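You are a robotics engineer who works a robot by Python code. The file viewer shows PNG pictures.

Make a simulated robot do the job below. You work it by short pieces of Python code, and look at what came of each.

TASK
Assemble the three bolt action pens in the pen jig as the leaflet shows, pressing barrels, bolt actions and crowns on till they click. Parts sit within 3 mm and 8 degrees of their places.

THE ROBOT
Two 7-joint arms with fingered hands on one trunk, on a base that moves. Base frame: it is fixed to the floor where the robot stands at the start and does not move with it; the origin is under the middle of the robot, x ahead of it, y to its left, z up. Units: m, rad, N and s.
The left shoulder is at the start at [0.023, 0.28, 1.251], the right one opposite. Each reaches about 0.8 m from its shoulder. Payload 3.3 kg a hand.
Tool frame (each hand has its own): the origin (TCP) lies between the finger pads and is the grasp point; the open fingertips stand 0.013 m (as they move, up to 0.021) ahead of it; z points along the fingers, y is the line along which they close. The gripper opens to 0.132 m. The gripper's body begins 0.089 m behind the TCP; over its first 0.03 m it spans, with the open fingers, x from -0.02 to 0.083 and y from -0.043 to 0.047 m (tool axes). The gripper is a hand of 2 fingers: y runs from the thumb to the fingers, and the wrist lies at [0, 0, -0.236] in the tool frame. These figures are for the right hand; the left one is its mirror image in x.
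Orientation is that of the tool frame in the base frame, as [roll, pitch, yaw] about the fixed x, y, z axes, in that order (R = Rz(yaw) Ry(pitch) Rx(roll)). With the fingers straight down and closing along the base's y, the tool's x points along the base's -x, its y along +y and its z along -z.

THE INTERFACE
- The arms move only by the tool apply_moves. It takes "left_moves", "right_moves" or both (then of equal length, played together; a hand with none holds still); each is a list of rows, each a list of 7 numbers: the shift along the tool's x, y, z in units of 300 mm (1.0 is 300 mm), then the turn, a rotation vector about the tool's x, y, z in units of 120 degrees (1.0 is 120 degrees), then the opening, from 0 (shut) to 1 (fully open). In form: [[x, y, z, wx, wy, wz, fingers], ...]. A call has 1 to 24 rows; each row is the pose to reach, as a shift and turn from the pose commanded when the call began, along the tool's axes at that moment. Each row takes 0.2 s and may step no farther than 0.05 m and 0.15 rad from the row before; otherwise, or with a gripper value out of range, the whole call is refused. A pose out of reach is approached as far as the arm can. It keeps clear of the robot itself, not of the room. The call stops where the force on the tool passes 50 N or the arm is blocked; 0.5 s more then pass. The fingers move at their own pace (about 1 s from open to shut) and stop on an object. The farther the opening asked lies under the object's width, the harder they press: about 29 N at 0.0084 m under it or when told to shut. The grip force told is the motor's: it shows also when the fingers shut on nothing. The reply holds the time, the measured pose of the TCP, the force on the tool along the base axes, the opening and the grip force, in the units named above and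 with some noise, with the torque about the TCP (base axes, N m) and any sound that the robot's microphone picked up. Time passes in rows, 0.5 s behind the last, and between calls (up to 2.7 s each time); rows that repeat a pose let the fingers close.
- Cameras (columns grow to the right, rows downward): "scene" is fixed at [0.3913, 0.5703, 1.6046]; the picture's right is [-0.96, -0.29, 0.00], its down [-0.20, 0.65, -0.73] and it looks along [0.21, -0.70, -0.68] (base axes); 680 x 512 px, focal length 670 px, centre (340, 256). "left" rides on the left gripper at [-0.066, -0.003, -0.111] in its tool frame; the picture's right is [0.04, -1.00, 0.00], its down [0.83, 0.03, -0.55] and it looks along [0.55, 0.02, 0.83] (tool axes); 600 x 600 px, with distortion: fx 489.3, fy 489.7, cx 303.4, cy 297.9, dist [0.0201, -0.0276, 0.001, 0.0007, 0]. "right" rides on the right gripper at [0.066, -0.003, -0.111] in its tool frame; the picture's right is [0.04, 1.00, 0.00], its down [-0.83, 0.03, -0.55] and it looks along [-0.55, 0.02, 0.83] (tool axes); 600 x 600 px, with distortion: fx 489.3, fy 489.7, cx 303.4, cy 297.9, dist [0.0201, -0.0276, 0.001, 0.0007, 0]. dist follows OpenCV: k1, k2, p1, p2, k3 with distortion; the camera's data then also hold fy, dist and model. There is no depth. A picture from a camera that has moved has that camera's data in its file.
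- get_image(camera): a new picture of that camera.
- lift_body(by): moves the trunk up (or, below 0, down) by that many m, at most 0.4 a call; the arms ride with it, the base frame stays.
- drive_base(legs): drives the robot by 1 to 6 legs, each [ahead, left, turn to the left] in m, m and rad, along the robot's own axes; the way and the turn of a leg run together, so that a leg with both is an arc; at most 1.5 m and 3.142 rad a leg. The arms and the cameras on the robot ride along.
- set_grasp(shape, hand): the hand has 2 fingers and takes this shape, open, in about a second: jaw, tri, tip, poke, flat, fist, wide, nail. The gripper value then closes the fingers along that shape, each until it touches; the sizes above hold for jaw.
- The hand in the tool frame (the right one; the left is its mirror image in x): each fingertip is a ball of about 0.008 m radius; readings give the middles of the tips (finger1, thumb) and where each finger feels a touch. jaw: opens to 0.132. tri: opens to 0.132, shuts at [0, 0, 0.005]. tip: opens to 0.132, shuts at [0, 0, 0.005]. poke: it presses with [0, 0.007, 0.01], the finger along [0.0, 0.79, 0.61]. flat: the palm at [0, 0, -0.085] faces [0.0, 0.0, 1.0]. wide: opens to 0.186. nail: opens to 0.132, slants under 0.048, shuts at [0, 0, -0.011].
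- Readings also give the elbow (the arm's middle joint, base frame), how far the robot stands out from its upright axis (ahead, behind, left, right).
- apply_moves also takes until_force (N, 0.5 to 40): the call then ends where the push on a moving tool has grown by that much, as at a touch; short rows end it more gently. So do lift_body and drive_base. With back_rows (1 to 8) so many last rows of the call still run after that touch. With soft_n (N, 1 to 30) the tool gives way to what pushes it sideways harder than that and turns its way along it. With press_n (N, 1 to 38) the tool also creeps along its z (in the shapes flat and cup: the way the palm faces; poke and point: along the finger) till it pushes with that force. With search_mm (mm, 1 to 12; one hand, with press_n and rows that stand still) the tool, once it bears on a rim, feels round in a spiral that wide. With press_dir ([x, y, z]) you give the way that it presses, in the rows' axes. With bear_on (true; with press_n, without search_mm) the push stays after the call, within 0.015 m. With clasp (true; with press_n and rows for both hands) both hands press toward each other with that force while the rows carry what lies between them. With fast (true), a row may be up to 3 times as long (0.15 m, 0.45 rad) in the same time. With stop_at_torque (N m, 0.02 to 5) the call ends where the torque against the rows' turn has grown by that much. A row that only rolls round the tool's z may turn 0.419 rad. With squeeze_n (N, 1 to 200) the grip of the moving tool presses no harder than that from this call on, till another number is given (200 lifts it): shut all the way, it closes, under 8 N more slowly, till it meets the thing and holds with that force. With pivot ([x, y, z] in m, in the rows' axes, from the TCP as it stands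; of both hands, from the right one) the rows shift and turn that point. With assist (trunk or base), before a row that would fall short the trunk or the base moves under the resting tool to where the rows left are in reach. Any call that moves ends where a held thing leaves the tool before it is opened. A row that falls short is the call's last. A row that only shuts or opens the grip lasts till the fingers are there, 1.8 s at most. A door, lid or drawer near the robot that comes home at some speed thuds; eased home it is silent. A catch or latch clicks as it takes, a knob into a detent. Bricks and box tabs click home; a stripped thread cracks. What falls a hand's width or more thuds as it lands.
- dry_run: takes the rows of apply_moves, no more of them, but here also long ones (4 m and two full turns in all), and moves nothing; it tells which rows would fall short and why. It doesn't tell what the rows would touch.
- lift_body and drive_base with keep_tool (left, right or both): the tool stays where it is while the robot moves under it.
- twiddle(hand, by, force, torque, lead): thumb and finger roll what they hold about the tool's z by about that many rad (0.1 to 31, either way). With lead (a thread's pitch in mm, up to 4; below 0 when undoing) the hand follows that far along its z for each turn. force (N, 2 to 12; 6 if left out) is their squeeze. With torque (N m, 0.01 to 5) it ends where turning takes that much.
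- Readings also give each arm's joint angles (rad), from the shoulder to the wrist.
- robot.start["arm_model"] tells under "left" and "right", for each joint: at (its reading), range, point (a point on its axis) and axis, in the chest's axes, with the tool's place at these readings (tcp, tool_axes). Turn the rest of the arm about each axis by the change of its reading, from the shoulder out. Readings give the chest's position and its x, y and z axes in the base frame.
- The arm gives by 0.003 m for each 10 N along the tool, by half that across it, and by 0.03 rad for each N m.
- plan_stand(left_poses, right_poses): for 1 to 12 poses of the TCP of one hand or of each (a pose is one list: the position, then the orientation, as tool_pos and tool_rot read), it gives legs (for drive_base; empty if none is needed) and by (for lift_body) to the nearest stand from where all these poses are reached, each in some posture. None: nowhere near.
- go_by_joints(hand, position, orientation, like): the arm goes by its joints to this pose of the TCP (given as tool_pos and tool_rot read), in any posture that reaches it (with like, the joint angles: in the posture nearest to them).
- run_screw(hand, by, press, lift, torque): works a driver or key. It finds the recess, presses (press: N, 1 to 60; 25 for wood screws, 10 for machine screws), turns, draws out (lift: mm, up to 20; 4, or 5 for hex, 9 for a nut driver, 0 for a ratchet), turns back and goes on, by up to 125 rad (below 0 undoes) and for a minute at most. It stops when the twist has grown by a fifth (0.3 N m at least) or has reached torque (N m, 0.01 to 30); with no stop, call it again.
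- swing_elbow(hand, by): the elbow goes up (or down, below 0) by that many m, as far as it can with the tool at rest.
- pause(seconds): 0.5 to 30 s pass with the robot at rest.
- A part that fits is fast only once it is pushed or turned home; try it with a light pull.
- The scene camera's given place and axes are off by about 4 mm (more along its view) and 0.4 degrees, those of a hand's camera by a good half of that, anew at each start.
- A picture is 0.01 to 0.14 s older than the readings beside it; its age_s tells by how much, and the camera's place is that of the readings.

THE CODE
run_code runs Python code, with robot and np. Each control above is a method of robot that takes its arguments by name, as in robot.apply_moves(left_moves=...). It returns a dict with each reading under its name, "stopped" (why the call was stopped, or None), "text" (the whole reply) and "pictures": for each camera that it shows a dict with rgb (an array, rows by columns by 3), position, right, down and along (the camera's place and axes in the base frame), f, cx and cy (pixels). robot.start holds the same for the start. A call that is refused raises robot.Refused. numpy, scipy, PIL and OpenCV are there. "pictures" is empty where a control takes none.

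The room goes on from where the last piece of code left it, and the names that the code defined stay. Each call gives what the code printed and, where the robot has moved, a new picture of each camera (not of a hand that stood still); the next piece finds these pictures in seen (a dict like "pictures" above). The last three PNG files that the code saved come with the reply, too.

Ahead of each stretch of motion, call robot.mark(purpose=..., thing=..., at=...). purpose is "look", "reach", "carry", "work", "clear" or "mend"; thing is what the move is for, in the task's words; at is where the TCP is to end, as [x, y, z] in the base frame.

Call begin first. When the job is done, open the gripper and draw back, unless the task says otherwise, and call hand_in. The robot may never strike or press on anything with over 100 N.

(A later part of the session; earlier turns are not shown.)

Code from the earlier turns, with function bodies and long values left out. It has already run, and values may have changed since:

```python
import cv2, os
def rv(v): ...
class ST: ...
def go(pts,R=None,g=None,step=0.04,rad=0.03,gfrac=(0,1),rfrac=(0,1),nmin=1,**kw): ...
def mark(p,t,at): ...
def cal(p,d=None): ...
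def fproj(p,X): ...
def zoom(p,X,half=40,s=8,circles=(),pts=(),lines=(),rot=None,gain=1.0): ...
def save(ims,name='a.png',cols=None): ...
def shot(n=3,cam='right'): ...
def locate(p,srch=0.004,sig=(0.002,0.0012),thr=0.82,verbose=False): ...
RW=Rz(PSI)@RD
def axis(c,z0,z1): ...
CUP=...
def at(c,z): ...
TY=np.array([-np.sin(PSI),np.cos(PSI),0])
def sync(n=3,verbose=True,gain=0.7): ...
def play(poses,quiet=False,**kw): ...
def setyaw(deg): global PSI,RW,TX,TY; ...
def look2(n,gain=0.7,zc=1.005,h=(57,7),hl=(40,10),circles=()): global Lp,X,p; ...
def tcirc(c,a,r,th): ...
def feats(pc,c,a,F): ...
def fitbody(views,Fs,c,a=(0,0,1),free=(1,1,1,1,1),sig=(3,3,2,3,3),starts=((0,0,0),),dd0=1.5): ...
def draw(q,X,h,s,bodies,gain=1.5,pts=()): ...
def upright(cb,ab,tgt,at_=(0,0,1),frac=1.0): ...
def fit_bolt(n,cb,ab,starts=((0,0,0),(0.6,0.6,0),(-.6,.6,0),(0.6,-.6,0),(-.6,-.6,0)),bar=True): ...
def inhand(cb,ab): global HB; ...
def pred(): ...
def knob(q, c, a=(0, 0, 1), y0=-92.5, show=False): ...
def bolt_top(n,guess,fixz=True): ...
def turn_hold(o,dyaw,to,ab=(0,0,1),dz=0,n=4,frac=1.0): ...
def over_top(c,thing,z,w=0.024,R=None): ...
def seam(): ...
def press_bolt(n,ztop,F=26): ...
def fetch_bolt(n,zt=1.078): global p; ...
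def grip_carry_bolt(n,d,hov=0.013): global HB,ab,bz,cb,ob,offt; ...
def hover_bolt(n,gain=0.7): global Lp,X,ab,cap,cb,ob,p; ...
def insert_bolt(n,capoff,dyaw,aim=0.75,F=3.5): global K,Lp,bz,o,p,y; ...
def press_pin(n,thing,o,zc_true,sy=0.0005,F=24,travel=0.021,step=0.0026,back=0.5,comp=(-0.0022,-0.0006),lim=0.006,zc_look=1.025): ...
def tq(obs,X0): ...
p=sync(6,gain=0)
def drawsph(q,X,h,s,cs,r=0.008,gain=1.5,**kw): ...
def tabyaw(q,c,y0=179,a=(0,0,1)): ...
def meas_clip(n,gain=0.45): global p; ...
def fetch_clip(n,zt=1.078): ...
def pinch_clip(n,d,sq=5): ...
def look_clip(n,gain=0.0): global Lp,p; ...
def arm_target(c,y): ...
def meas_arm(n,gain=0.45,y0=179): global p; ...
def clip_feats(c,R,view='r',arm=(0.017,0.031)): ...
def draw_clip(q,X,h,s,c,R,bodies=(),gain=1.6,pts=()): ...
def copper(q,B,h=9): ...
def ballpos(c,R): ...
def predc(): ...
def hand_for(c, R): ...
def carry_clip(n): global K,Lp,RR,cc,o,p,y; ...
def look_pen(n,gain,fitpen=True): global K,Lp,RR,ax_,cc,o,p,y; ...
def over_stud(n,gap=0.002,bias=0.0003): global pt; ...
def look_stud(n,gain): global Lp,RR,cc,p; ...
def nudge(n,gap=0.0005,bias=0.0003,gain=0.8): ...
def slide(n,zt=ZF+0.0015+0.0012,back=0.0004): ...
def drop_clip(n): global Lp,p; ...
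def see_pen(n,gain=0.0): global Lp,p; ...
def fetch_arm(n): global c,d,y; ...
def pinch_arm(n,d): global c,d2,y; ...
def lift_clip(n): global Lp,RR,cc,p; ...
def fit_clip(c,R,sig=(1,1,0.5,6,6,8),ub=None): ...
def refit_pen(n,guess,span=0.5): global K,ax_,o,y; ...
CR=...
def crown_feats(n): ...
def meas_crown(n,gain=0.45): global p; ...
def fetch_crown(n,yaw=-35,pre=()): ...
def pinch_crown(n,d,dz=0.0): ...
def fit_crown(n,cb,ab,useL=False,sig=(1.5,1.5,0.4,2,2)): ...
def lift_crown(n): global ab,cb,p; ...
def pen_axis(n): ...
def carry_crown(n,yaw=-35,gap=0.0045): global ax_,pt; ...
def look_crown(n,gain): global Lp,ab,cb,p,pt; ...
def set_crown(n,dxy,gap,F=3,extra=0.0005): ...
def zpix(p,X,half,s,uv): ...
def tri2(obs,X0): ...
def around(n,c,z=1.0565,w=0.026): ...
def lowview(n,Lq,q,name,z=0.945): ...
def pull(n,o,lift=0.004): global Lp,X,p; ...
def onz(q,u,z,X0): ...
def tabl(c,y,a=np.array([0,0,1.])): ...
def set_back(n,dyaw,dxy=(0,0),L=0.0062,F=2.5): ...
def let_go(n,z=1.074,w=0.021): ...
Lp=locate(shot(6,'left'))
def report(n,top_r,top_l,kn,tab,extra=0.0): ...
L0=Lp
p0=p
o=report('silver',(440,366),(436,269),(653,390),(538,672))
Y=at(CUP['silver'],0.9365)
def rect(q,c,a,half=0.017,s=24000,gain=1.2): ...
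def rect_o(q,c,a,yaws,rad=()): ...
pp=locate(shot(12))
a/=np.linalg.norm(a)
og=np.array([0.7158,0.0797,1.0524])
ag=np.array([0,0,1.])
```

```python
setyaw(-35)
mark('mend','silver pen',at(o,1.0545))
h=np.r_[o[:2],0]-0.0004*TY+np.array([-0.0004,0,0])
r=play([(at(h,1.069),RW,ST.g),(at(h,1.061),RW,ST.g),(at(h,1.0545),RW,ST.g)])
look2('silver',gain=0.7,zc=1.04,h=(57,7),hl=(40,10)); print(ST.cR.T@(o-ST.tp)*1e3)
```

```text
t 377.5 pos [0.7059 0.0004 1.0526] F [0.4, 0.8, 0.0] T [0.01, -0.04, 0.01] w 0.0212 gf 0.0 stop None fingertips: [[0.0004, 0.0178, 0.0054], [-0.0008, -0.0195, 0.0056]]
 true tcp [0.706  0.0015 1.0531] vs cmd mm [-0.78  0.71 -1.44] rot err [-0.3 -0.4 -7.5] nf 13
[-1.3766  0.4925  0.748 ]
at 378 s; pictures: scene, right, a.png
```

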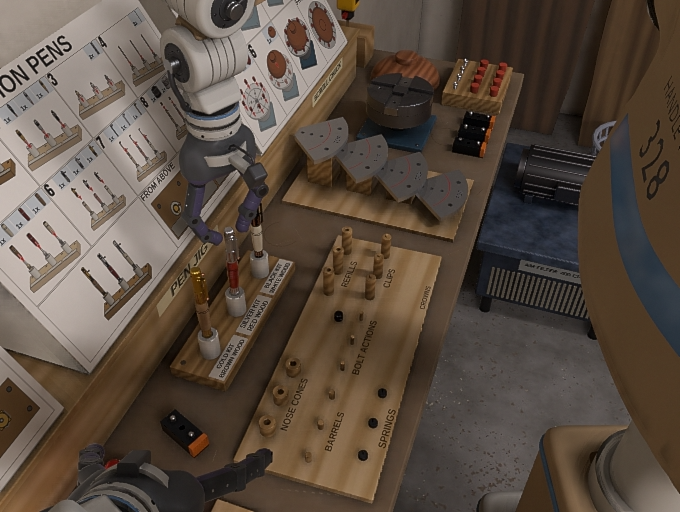

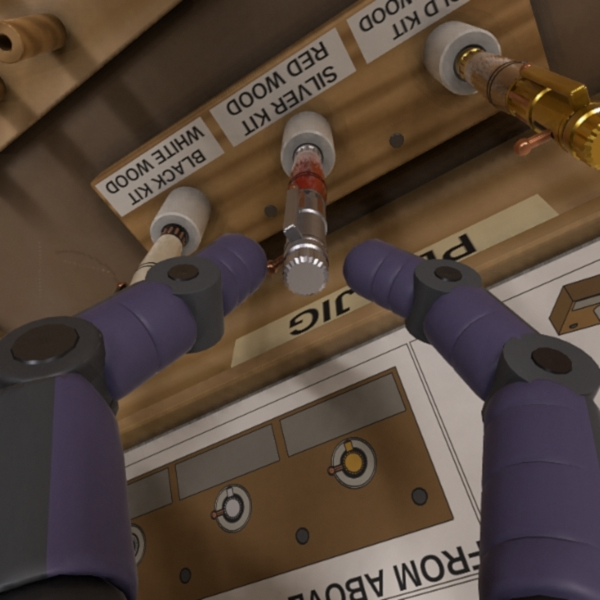

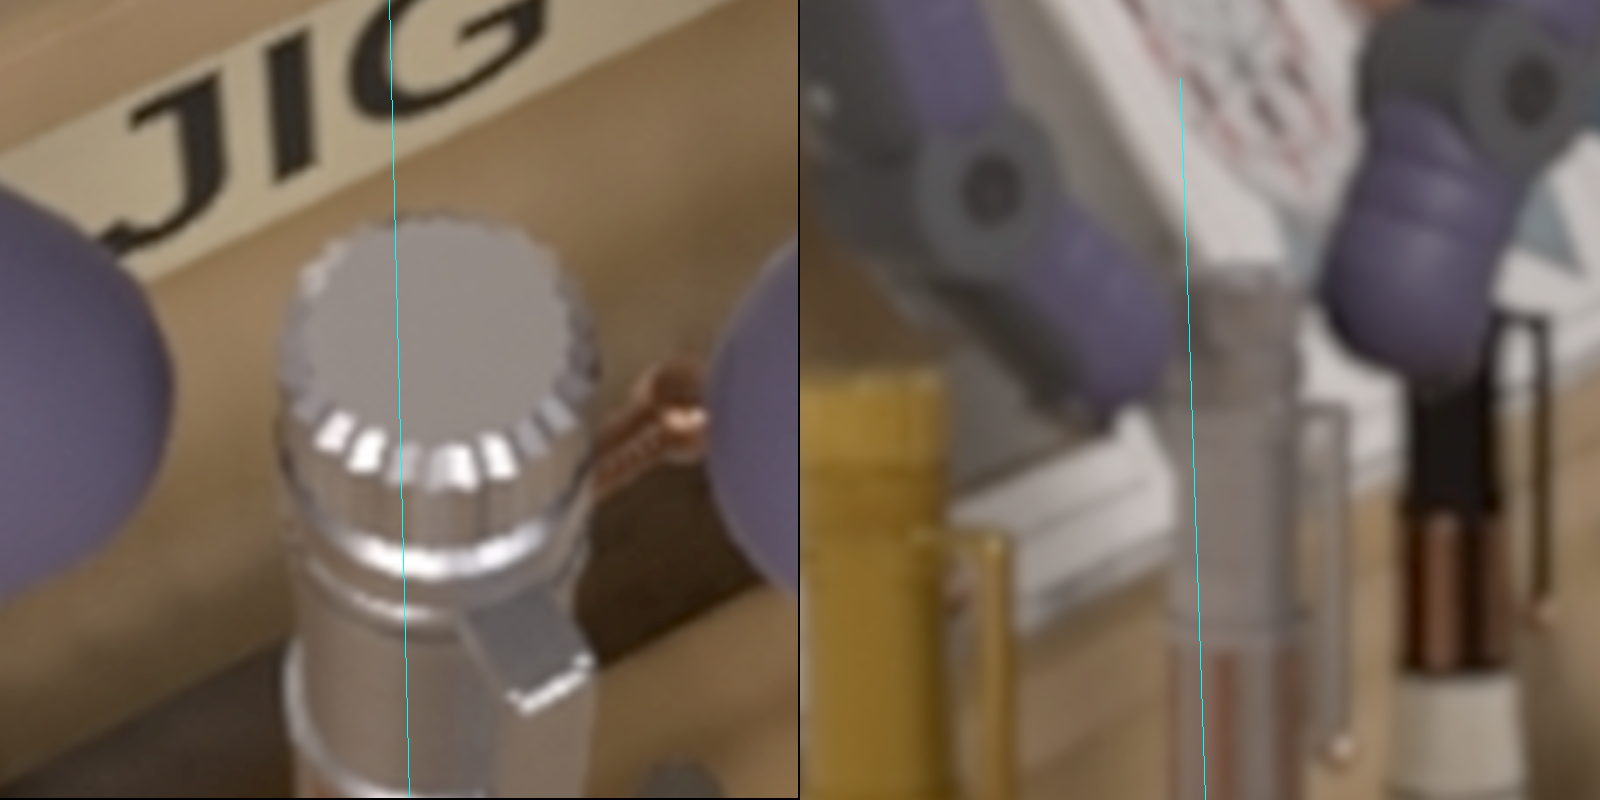

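```python
def stand_up(n,o,lift=0.0025,at_=(0.010,0.003,1),toff=(-0.0002,0,0),dyaw=0,corr=0.85):
    d=(o-0.0003*TY-ST.tp)*[1,1,0]; h=ST.cp+corr*d+[0,0,corr*(o[2]+0.002-ST.tp[2])]; R0=ST.cR.copy()
    a=o-at(CUP[n],0.916); a/=np.linalg.norm(a); t=np.array(at_,float); t/=np.linalg.norm(t)
    wq=np.cross(a,t)+np.array([0,0,np.radians(dyaw)]); u=np.r_[(CUP[n]-o)[:2],0]+toff
    rows=[(h,R0,ST.g)] if np.linalg.norm(h-ST.cp)>0.0007 else []
    play(rows+[(h,R0,0.0)],squeeze_n=6)
    r=play([(h+u*f+[0,0,lift*k],rv(wq*f)@R0,0.0) for f,k in ((0.15,0.5),(0.6,0.9),(1,1))])
    look2(n,gain=0.5,zc=1.04,h=(57,7),hl=(40,10))
    save(lowview(n,Lp,p,''),'b.png')
    return r
mark('mend','silver pen',at(CUP['silver'],1.0565))
r=stand_up('silver',o,dyaw=-0.5)
```

```text
t 378.8 pos [ 0.7071 -0.0007  1.053 ] F [-0.1, 0.3, -0.3] T [-0.01, -0.01, -0.02] w 0.0098 gf 6.2 stop None fingertips: [[-0.0006, 0.0122, 0.0046], [0.0002, -0.0119, 0.0043]] | touch: [[-0.0002, 0.006, 0.0056], [-0.0004, -0.0064, 0.0046]]
t 379.9 pos [ 0.7118 -0.0016  1.0564] F [0.3, 0.2, -0.5] T [0.0, -0.04, 0.02] w 0.0095 gf 6.0 stop None fingertips: [[-0.0006, 0.0122, 0.0046], [0.0002, -0.0119, 0.0043]] | touch: [[0.0, 0.0056, 0.0044], [0.0002, -0.0057, 0.0054]]
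 true tcp [ 0.7122 -0.0007  1.0576] vs cmd mm [ 0.41 -0.59  0.53] rot err [ 0.3 -3.5 -1.9] nf 12
at 380 s; pictures: scene, right, a.png, b.png
```

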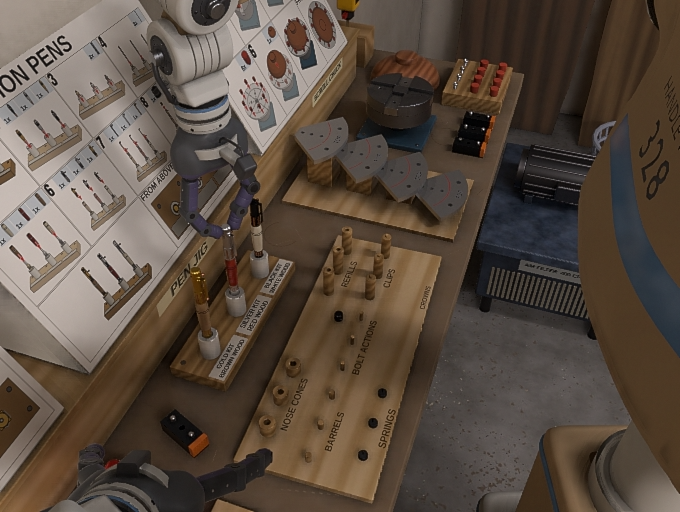

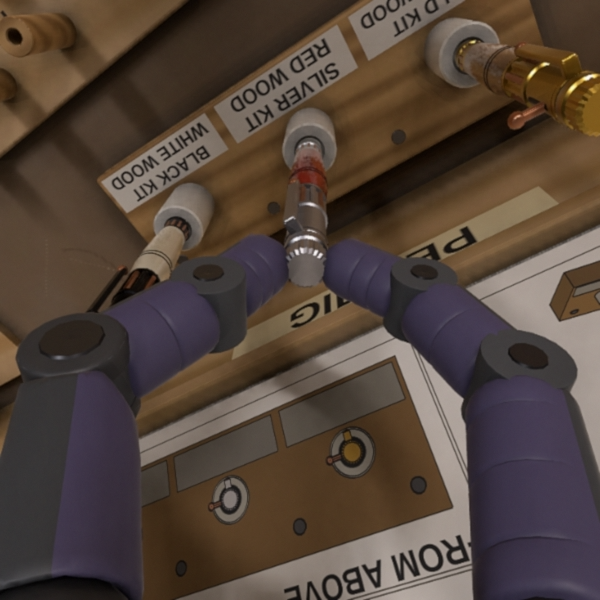

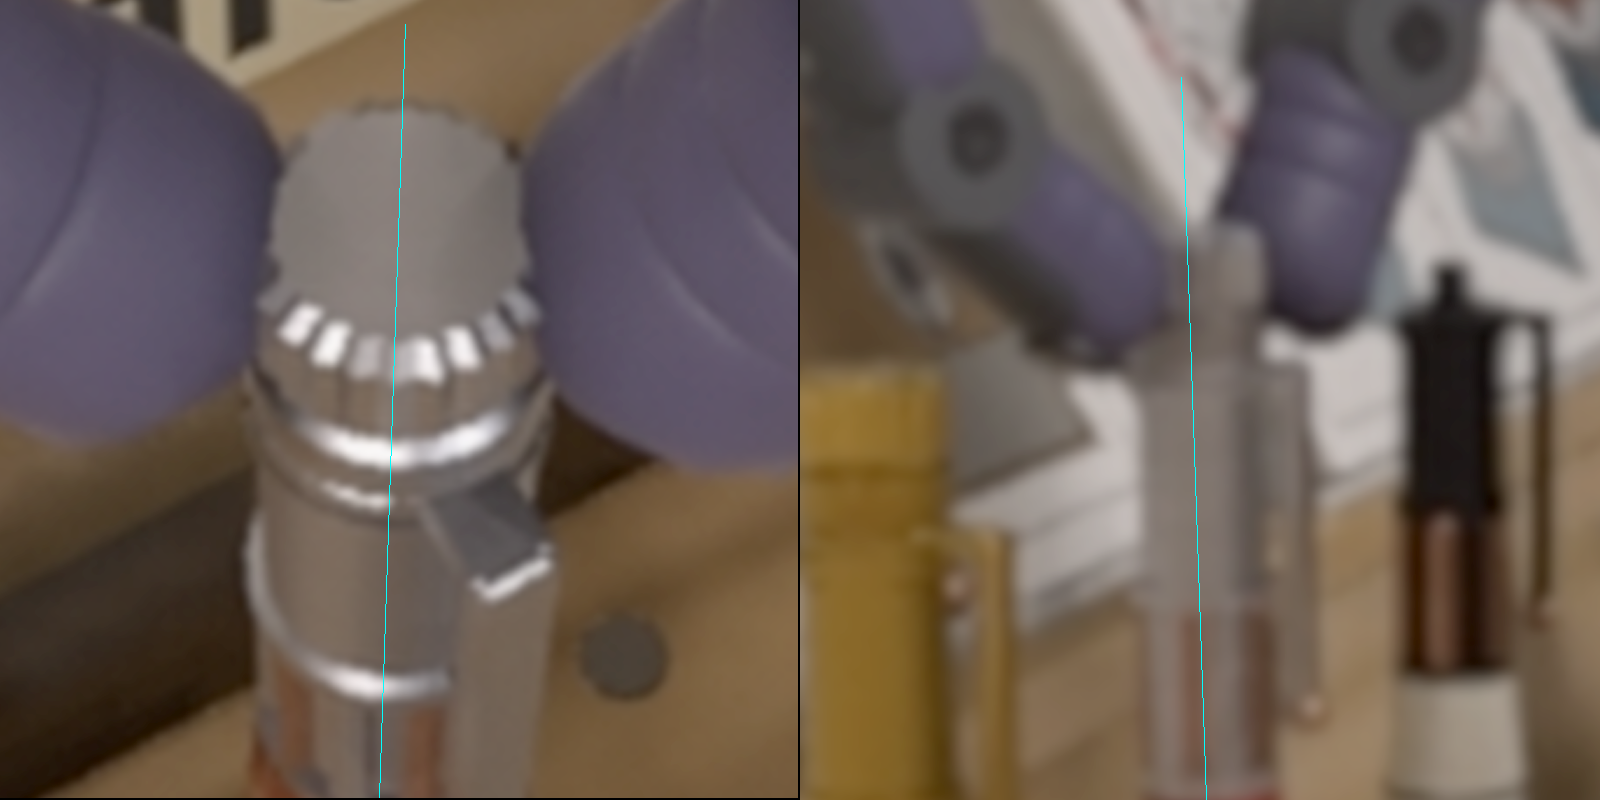

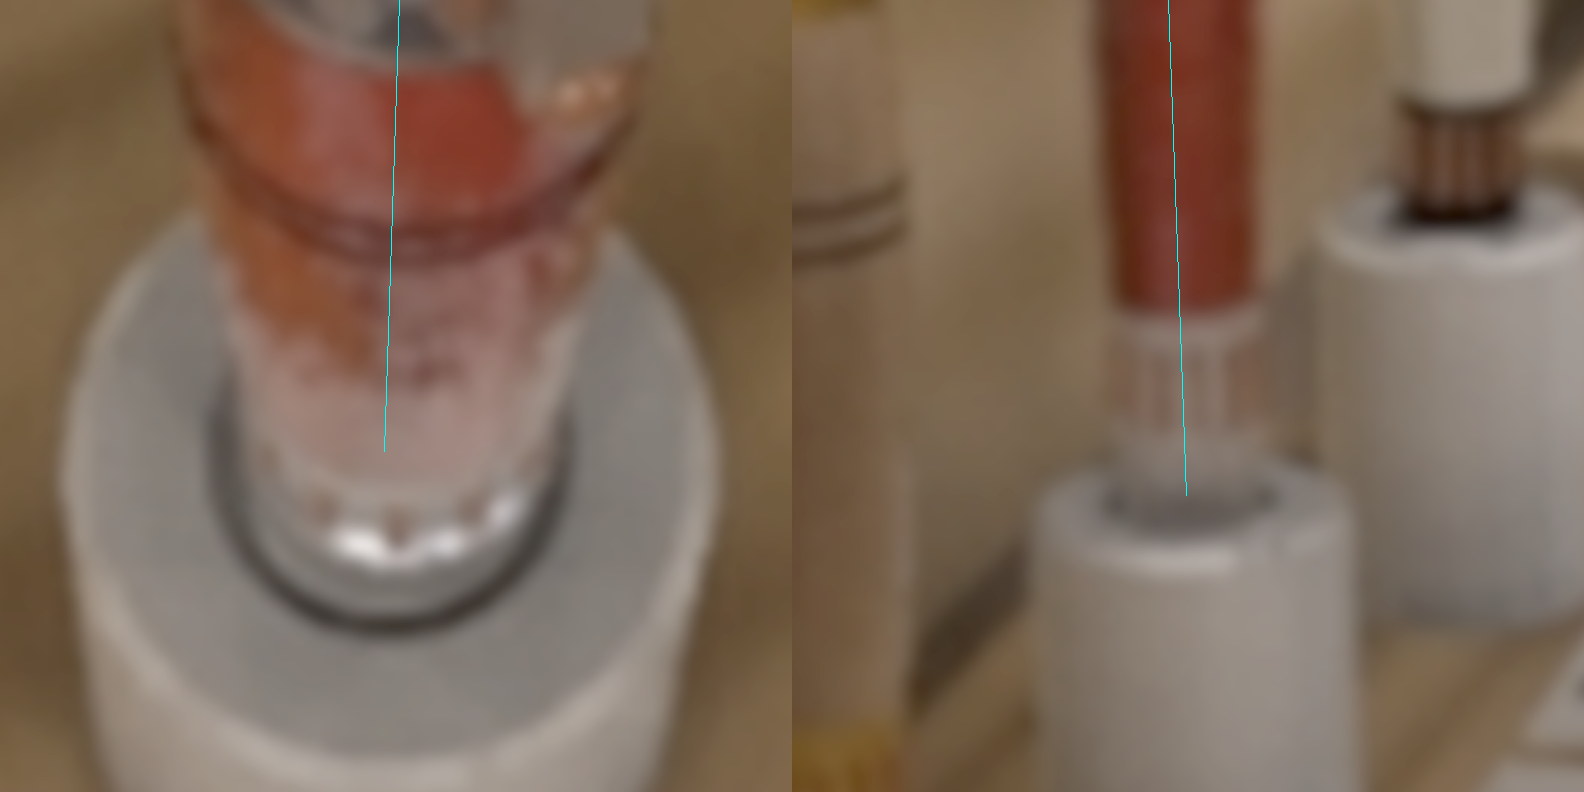

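```python
def set_down(n,dxy=(0,0),L=0.0056,F=2.0):
    c0=ST.cp.copy(); mark('carry',n+' pen',at(CUP[n],c0[2]-0.004)); d=np.r_[dxy,0]
    r=play([(c0+d*f-[0,0,L*k],ST.cR,0.0) for f,k in ((0.5,0.25),(1,0.5),(1,0.7),(1,0.85),(1,1))],until_force=F)
    look2(n,gain=0.5,zc=1.04,h=(57,7),hl=(40,10)); save(lowview(n,Lp,p,''),'b.png'); return r
r=set_down('silver',dxy=(-0.0002,0.0003))
```

```text
t 381.4 pos [ 0.7121 -0.0003  1.0535] F [0.6, -0.5, 0.4] T [-0.02, 0.0, 0.0] w 0.0092 gf 5.9 stop stopped in row 4 (right hand): the force on the tool changed by as much as was asked; the commanded pose now lies on the row's line, as far along as the tool got fingertips: [[-0.0006, 0.0122, 0.0046], [0.0002, -0.0119, 0.0043]] | touch: [[0.0001, 0.0063, 0.0047], [-0.0006, -0.0063, 0.0047]]
 true tcp [ 0.7128 -0.0003  1.054 ] vs cmd mm [ 1.05 -0.23  0.05] rot err [ 0.3 -3.5 -2.4] nf 12
at 381 s; pictures: scene, right, a.png, b.png
```

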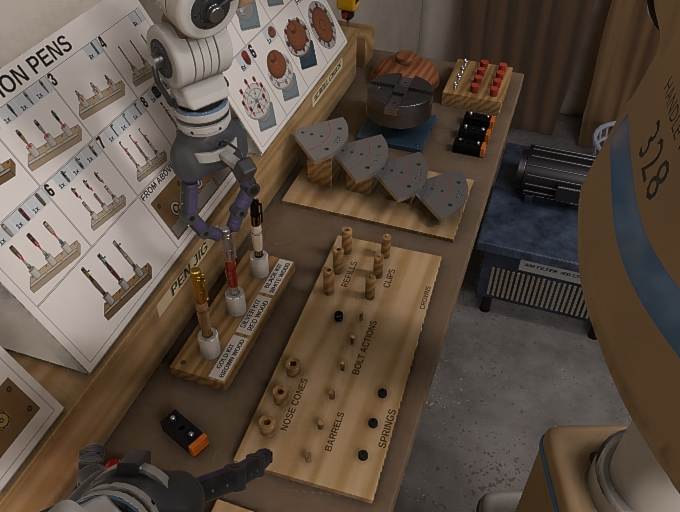

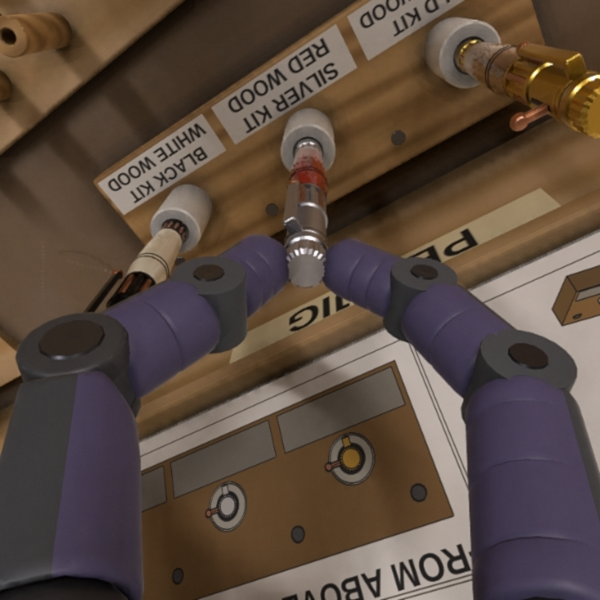

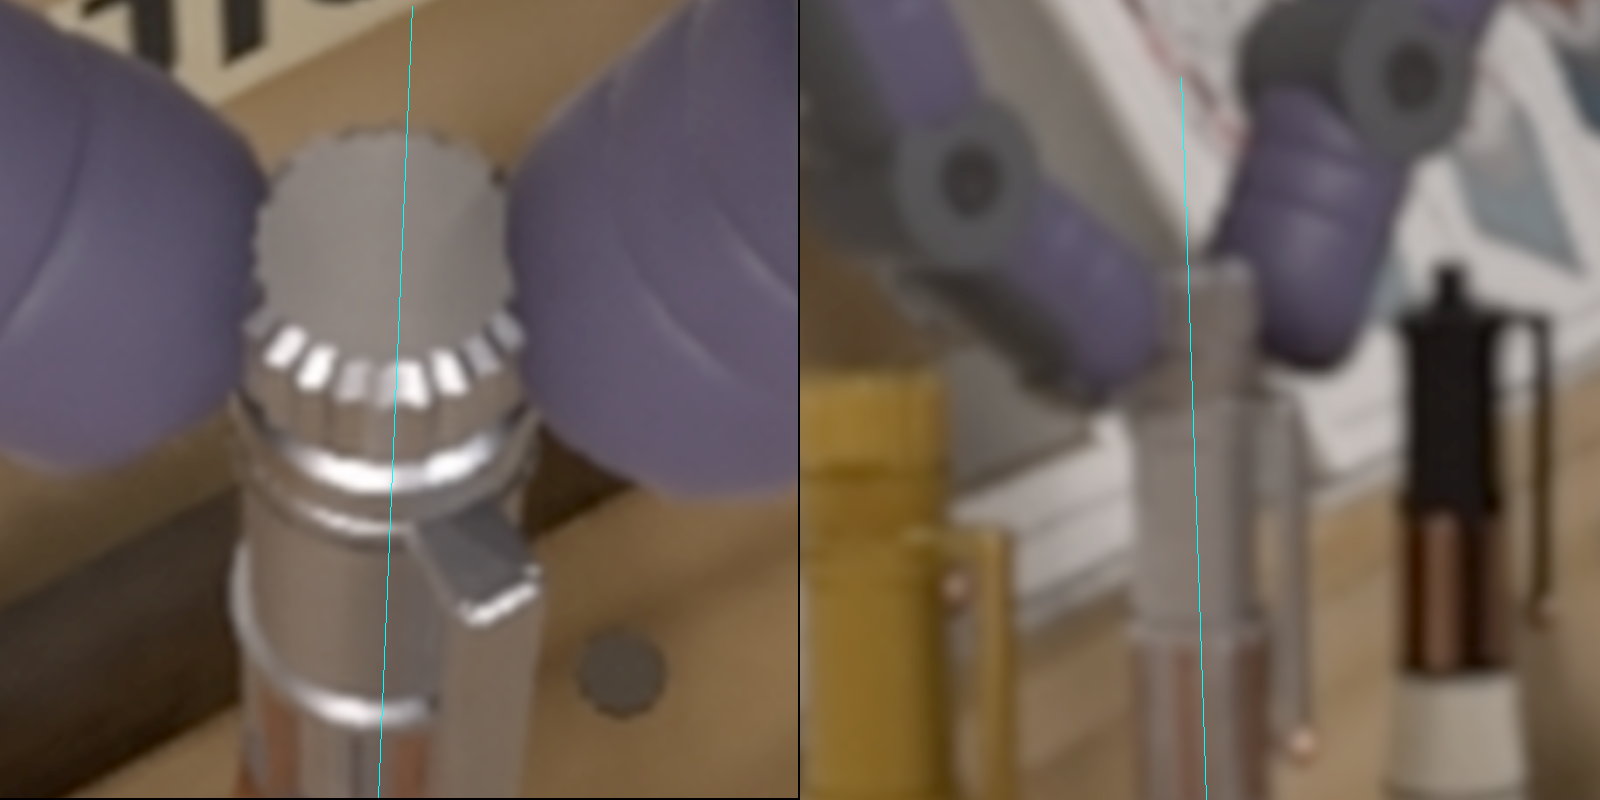

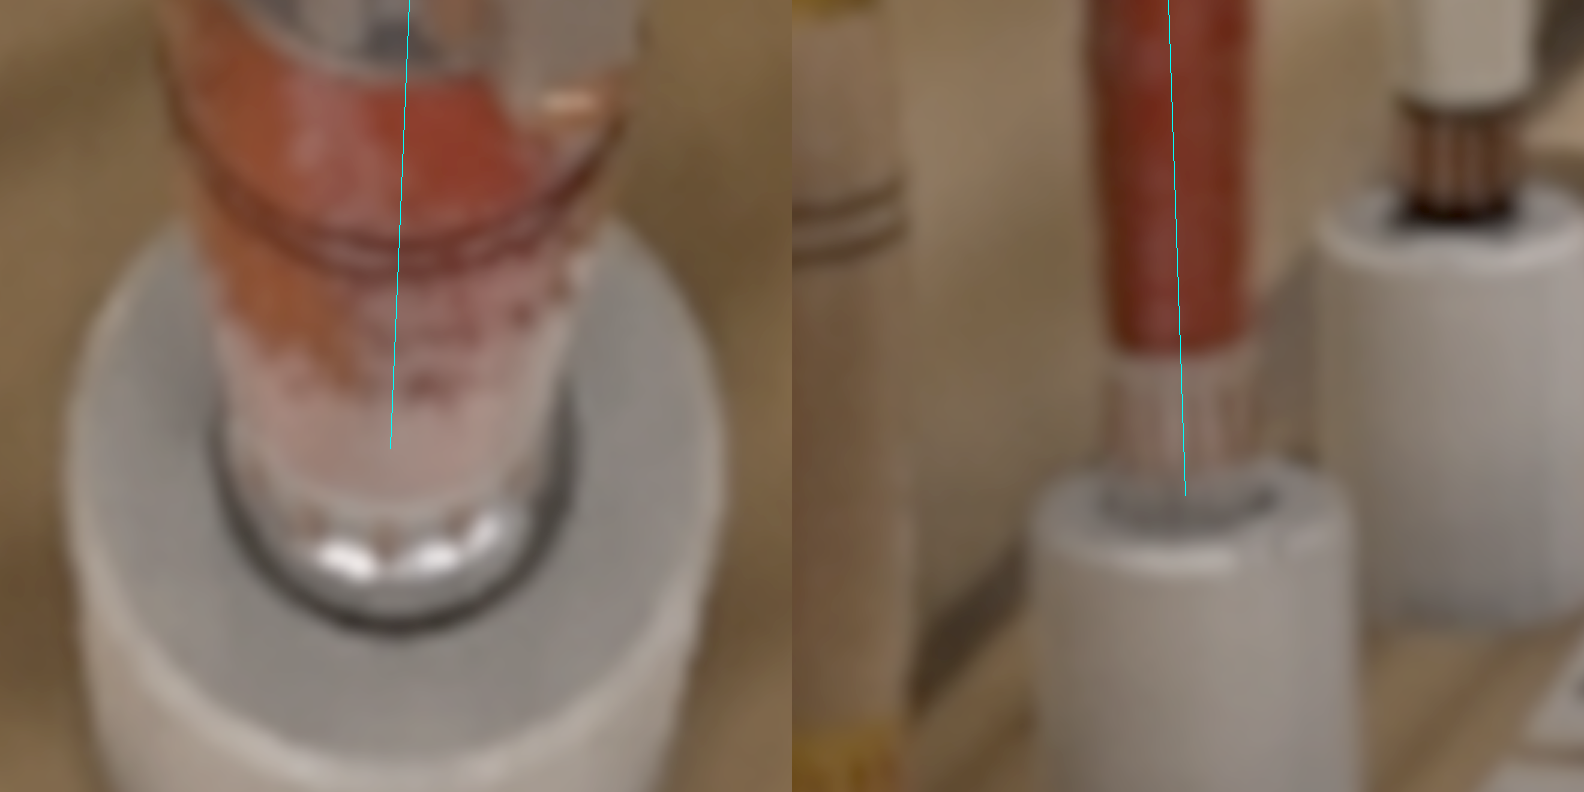

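```python
def ease_open(n,dxy,w=0.021):
    c0=ST.cp+np.r_[dxy,0]; mark('clear',n+' pen',at(c0,1.074))
    play([(c0,ST.cR,0.0)],squeeze_n=1.5)
    r=play([(c0,ST.cR,w/0.132)])
    look2(n,gain=0.5,zc=1.04,h=(57,7),hl=(40,10)); save(lowview(n,Lp,p,''),'b.png'); return r
r=ease_open('silver',(0.0008,0.0))
```

```text
t 382.0 pos [ 0.7121 -0.0003  1.0535] F [-0.8, -0.4, 0.7] T [0.02, -0.04, 0.01] w 0.0095 gf 2.2 stop None fingertips: [[-0.0006, 0.0122, 0.0046], [0.0005, -0.0127, 0.0036]] | touch: [[-0.0001, 0.0057, 0.0054], [0.0001, -0.006, 0.0046]]
t 382.9 pos [ 0.7121 -0.0003  1.0534] F [-1.2, -0.9, 0.2] T [-0.01, 0.02, 0.0] w 0.0198 gf 0.0 stop None mean force: [0.08, -0.34, 0.23] | fingertips: [[-0.0005, 0.0178, 0.0049], [-0.0009, -0.0185, 0.0046]]
 true tcp [ 0.7128 -0.0003  1.054 ] vs cmd mm [-0.3  -0.08 -0.06] rot err [ 0.1 -3.6 -2.4] nf 12
at 383 s; pictures: scene, right, a.png, b.png
```

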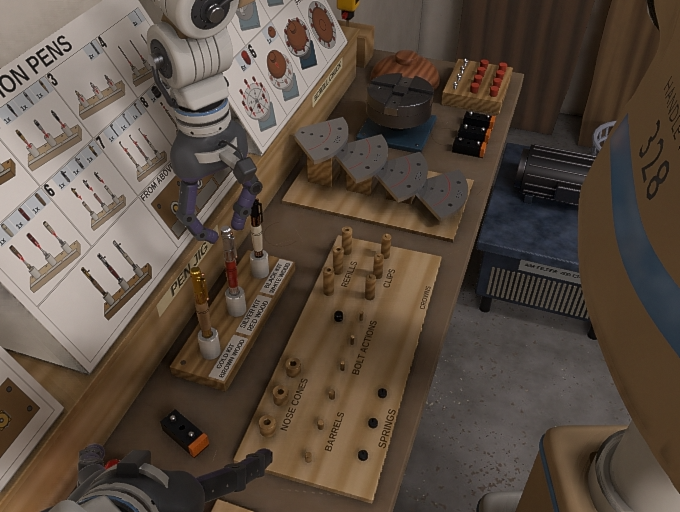

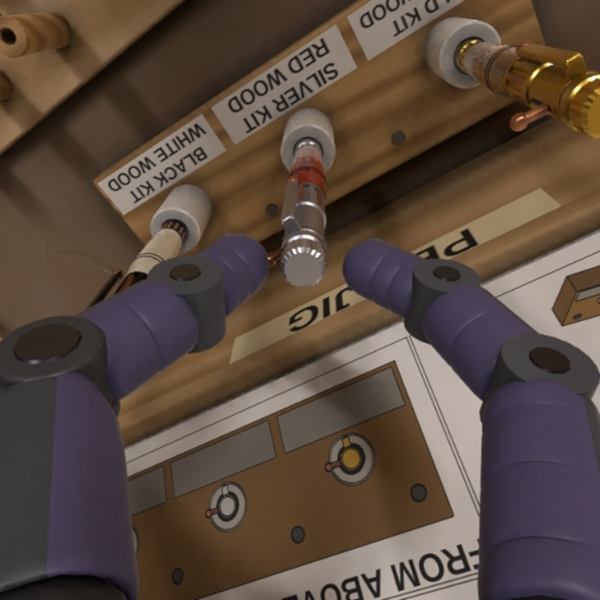

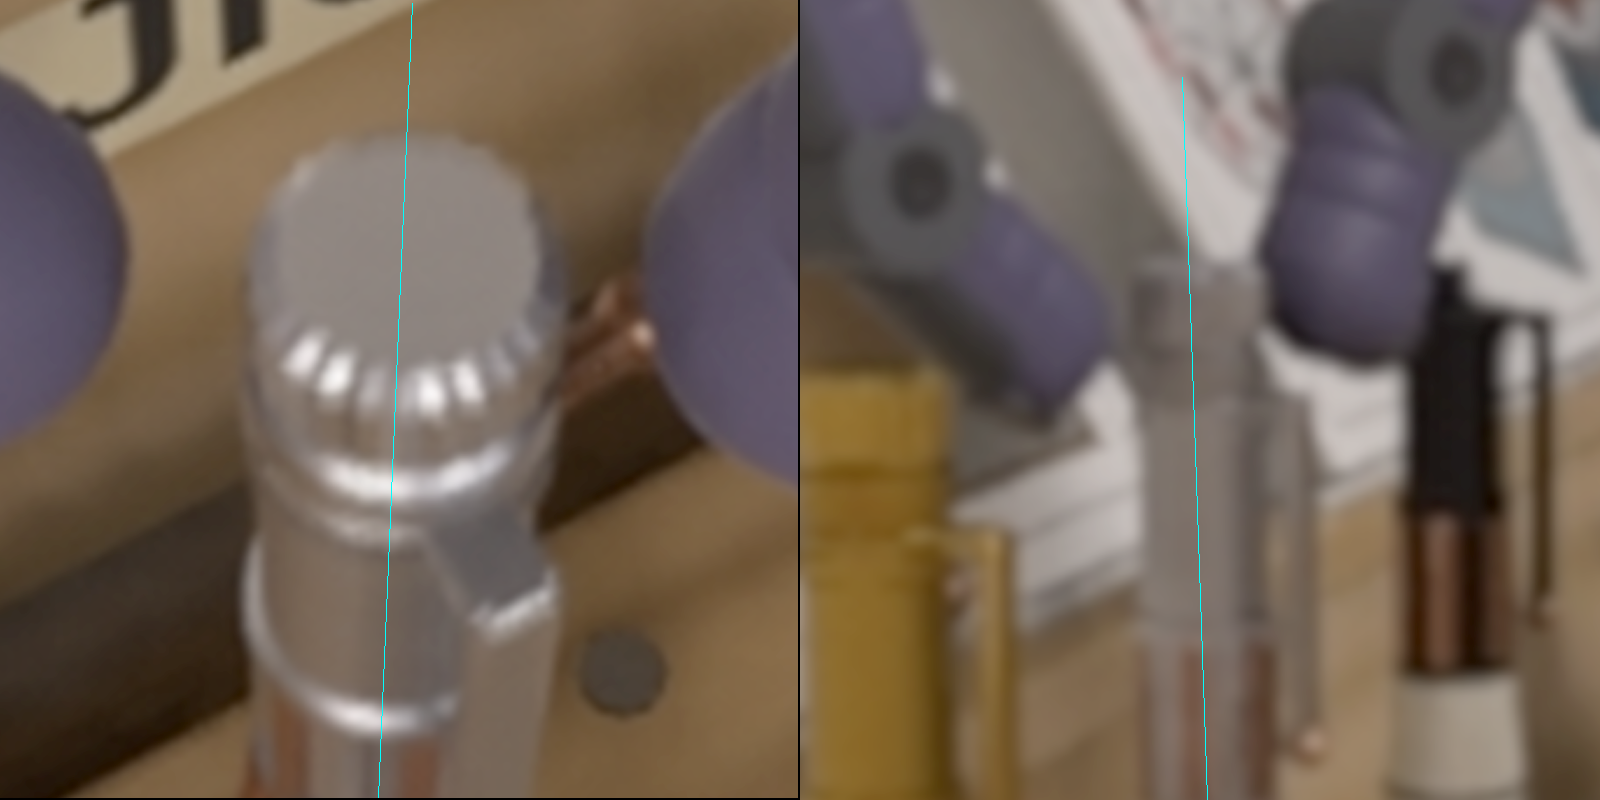

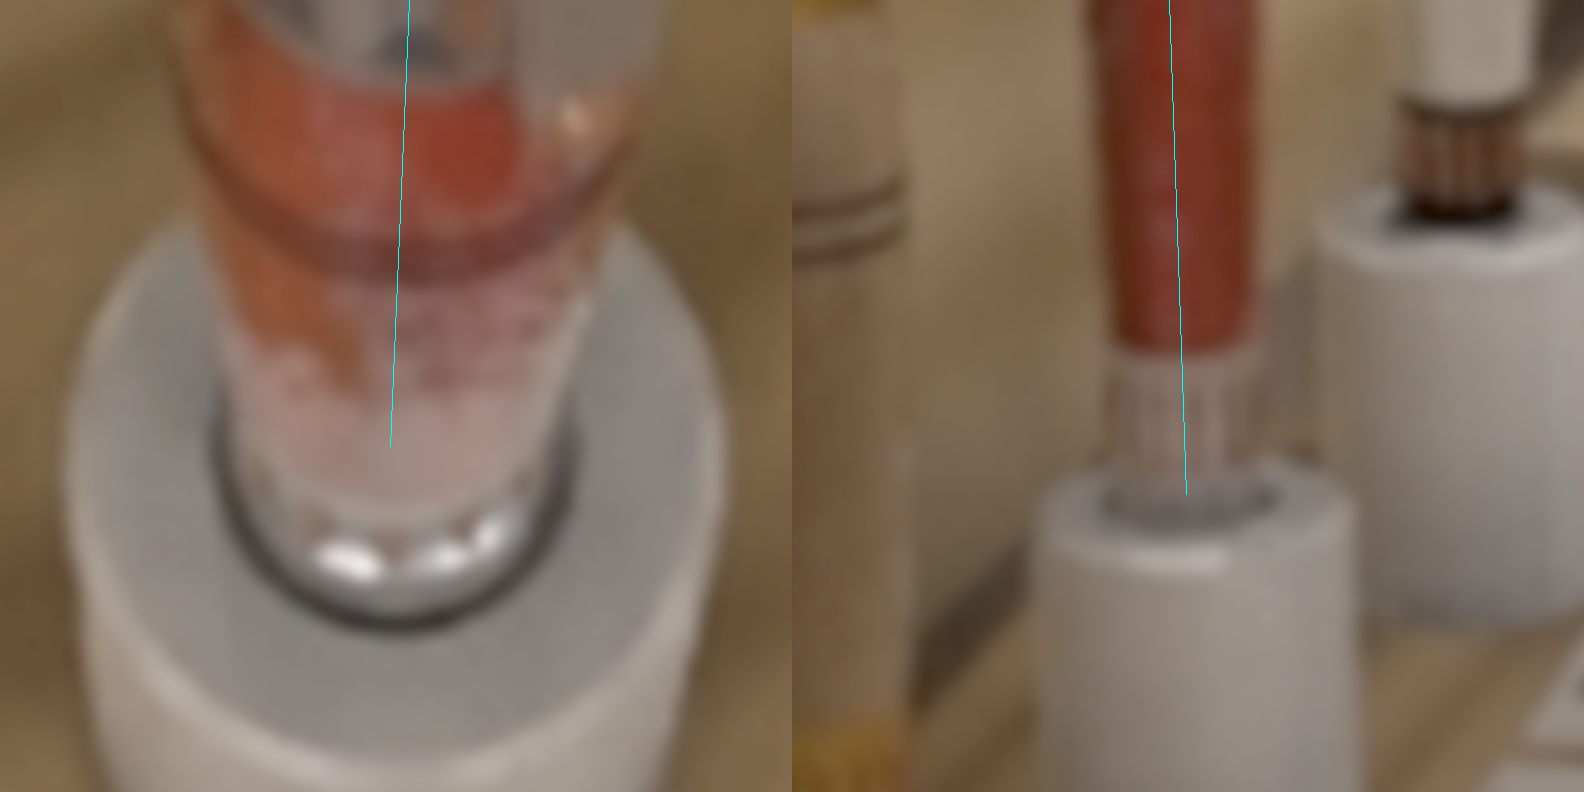

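```python
look2('silver',gain=0.0,zc=1.04,h=(57,7),hl=(40,10))
```

```text
true tcp [ 0.7128 -0.0002  1.054 ] vs cmd mm [-0.14 -0.04 -0.04] rot err [-0.  -3.7 -2.4] nf 12
at 383 s; pictures: a.png
```

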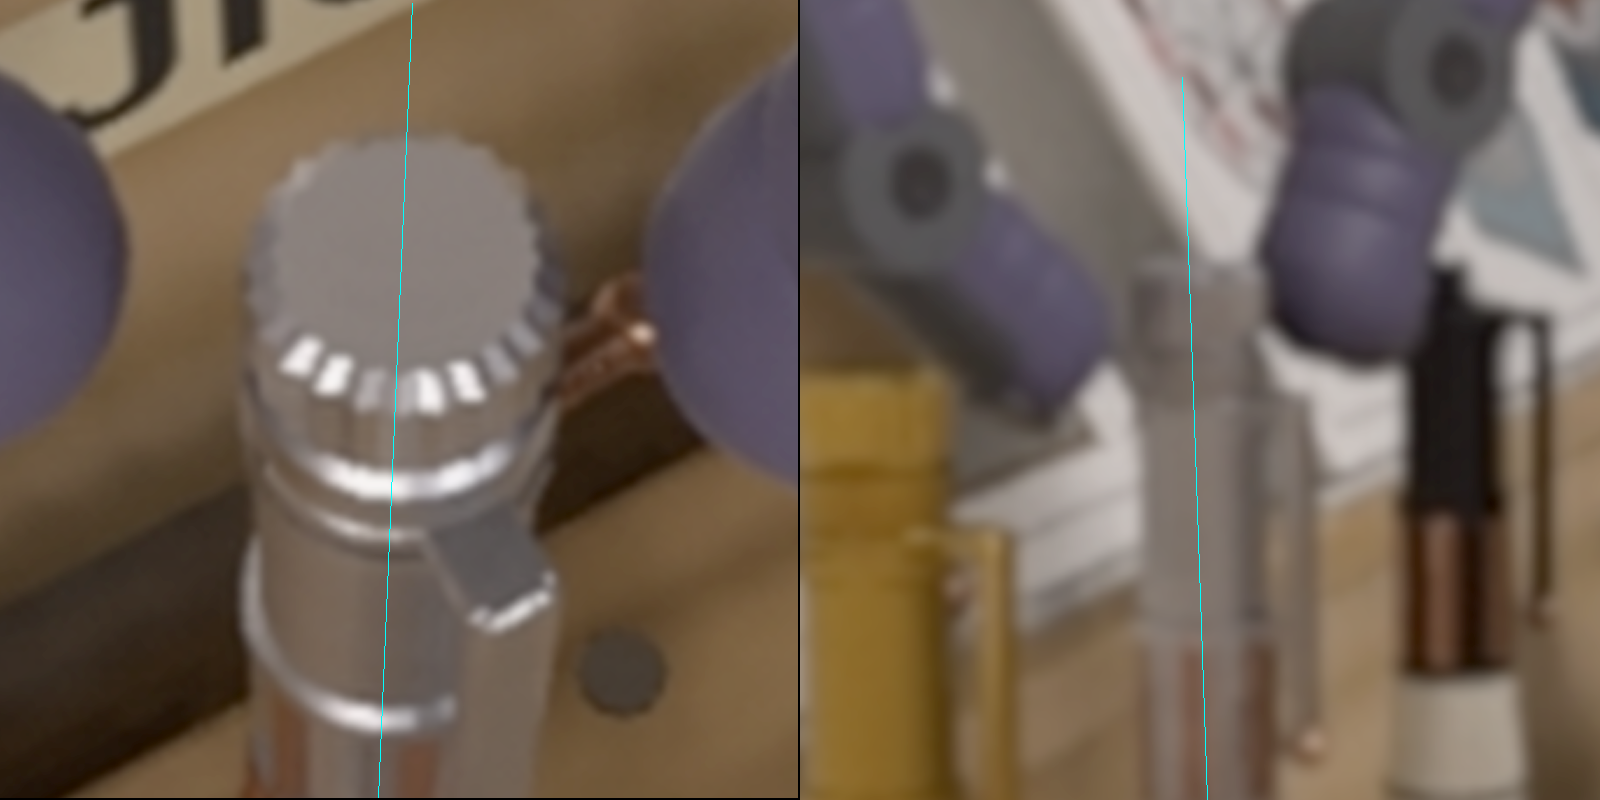

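```python
sc=shot(3,'scene'); print(fproj(cal(sc),at(CR['black'],0.897)))
setyaw(0); c=CR['black']; h=c-0.0004*TY
mark('clear','silver pen',at(ST.cp,1.075))
c0=ST.cp.copy()
play([(at(c0,1.058),ST.cR,ST.g),(at(c0,1.066),ST.cR,ST.g),(at(c0,1.076),ST.cR,ST.g)],squeeze_n=20)
mark('reach','black crown',at(c,0.9058))
r=go([at(c0+[-0.045,-0.005,0],1.082),at(h,1.02),at(h,0.955)],g=0.021/0.132,R=RW,rad=0.04,step=0.028,nmin=12,rfrac=(0.15,0.8))
p=sync(4,gain=0.7)
save([zoom(p,c,70,6,circles=[(c,.00495),(at(c,0.8905),.0063)],gain=1.8)],'b.png')
```

```text
[339.5584 315.9278]
t 384.4 pos [ 0.7127 -0.0026  1.076 ] F [0.7, 0.1, -1.0] T [0.01, -0.03, 0.03] w 0.0197 gf 0.0 stop None fingertips: [[-0.0005, 0.0178, 0.0049], [-0.0003, -0.019, 0.0049]]
t 387.7 pos [ 0.5688 -0.0336  0.9544] F [0.4, -1.2, 0.8] T [-0.01, 0.02, -0.02] w 0.0197 gf 0.1 stop None fingertips: [[-0.0005, 0.0178, 0.0049], [-0.0003, -0.019, 0.0049]]
 true tcp [ 0.5669 -0.0332  0.9546] vs cmd mm [-3.55  0.69 -0.41] rot err [  0.5  -4.  -16.7] nf 5
at 388 s; pictures: scene, right, b.png
```

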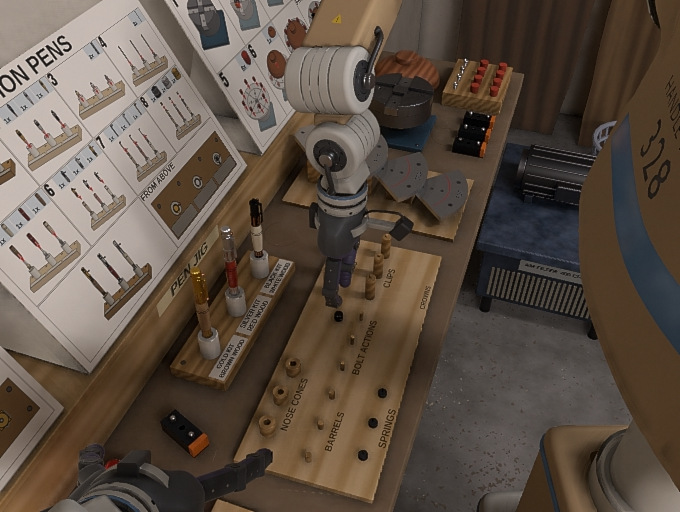

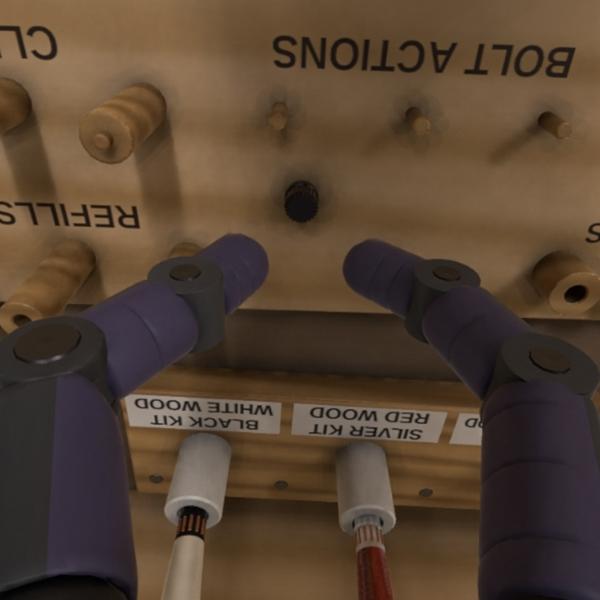

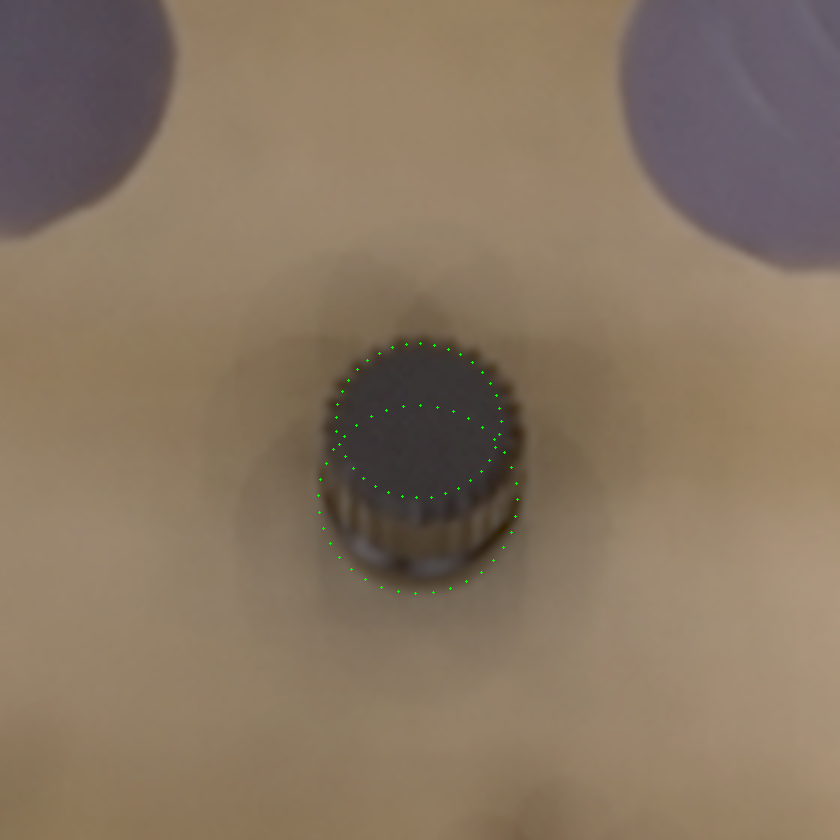

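```python
Lp=locate(shot(6,'left')); sc=shot(4,'scene')
Y=at(CUP['silver'],1.01)
save([zoom(Lp,Y,80,5,lines=sum([axis(CUP[k],0.9365,1.07) for k in CUP],[]),gain=1.4),zoom(sc,Y,66,6,lines=sum([axis(CUP[k],0.9365,1.06) for k in CUP],[]),gain=1.4)],'a.png')
h=c+np.array([0,-0.0002,0])-0.0004*TY
r=go([at(h,0.925),at(h,0.908)],nmin=8,until_force=4)
c,d=meas_crown('black')
```

```text
t 390.2 pos [ 0.5722 -0.0346  0.9081] F [0.2, -0.6, -0.2] T [-0.02, 0.03, 0.04] w 0.0197 gf 0.1 stop None fingertips: [[-0.0005, 0.0178, 0.0049], [-0.0003, -0.019, 0.0049]]
 true tcp [ 0.5701 -0.0333  0.9091] vs cmd mm [-0.34  0.81  1.1 ] rot err [  0.9  -3.9 -17.5] nf 4
[ 0.5704 -0.0337  0.9026] in tool [-0.36 -0.4   6.5 ]
at 390 s; pictures: scene, right, a.png, b.png
```

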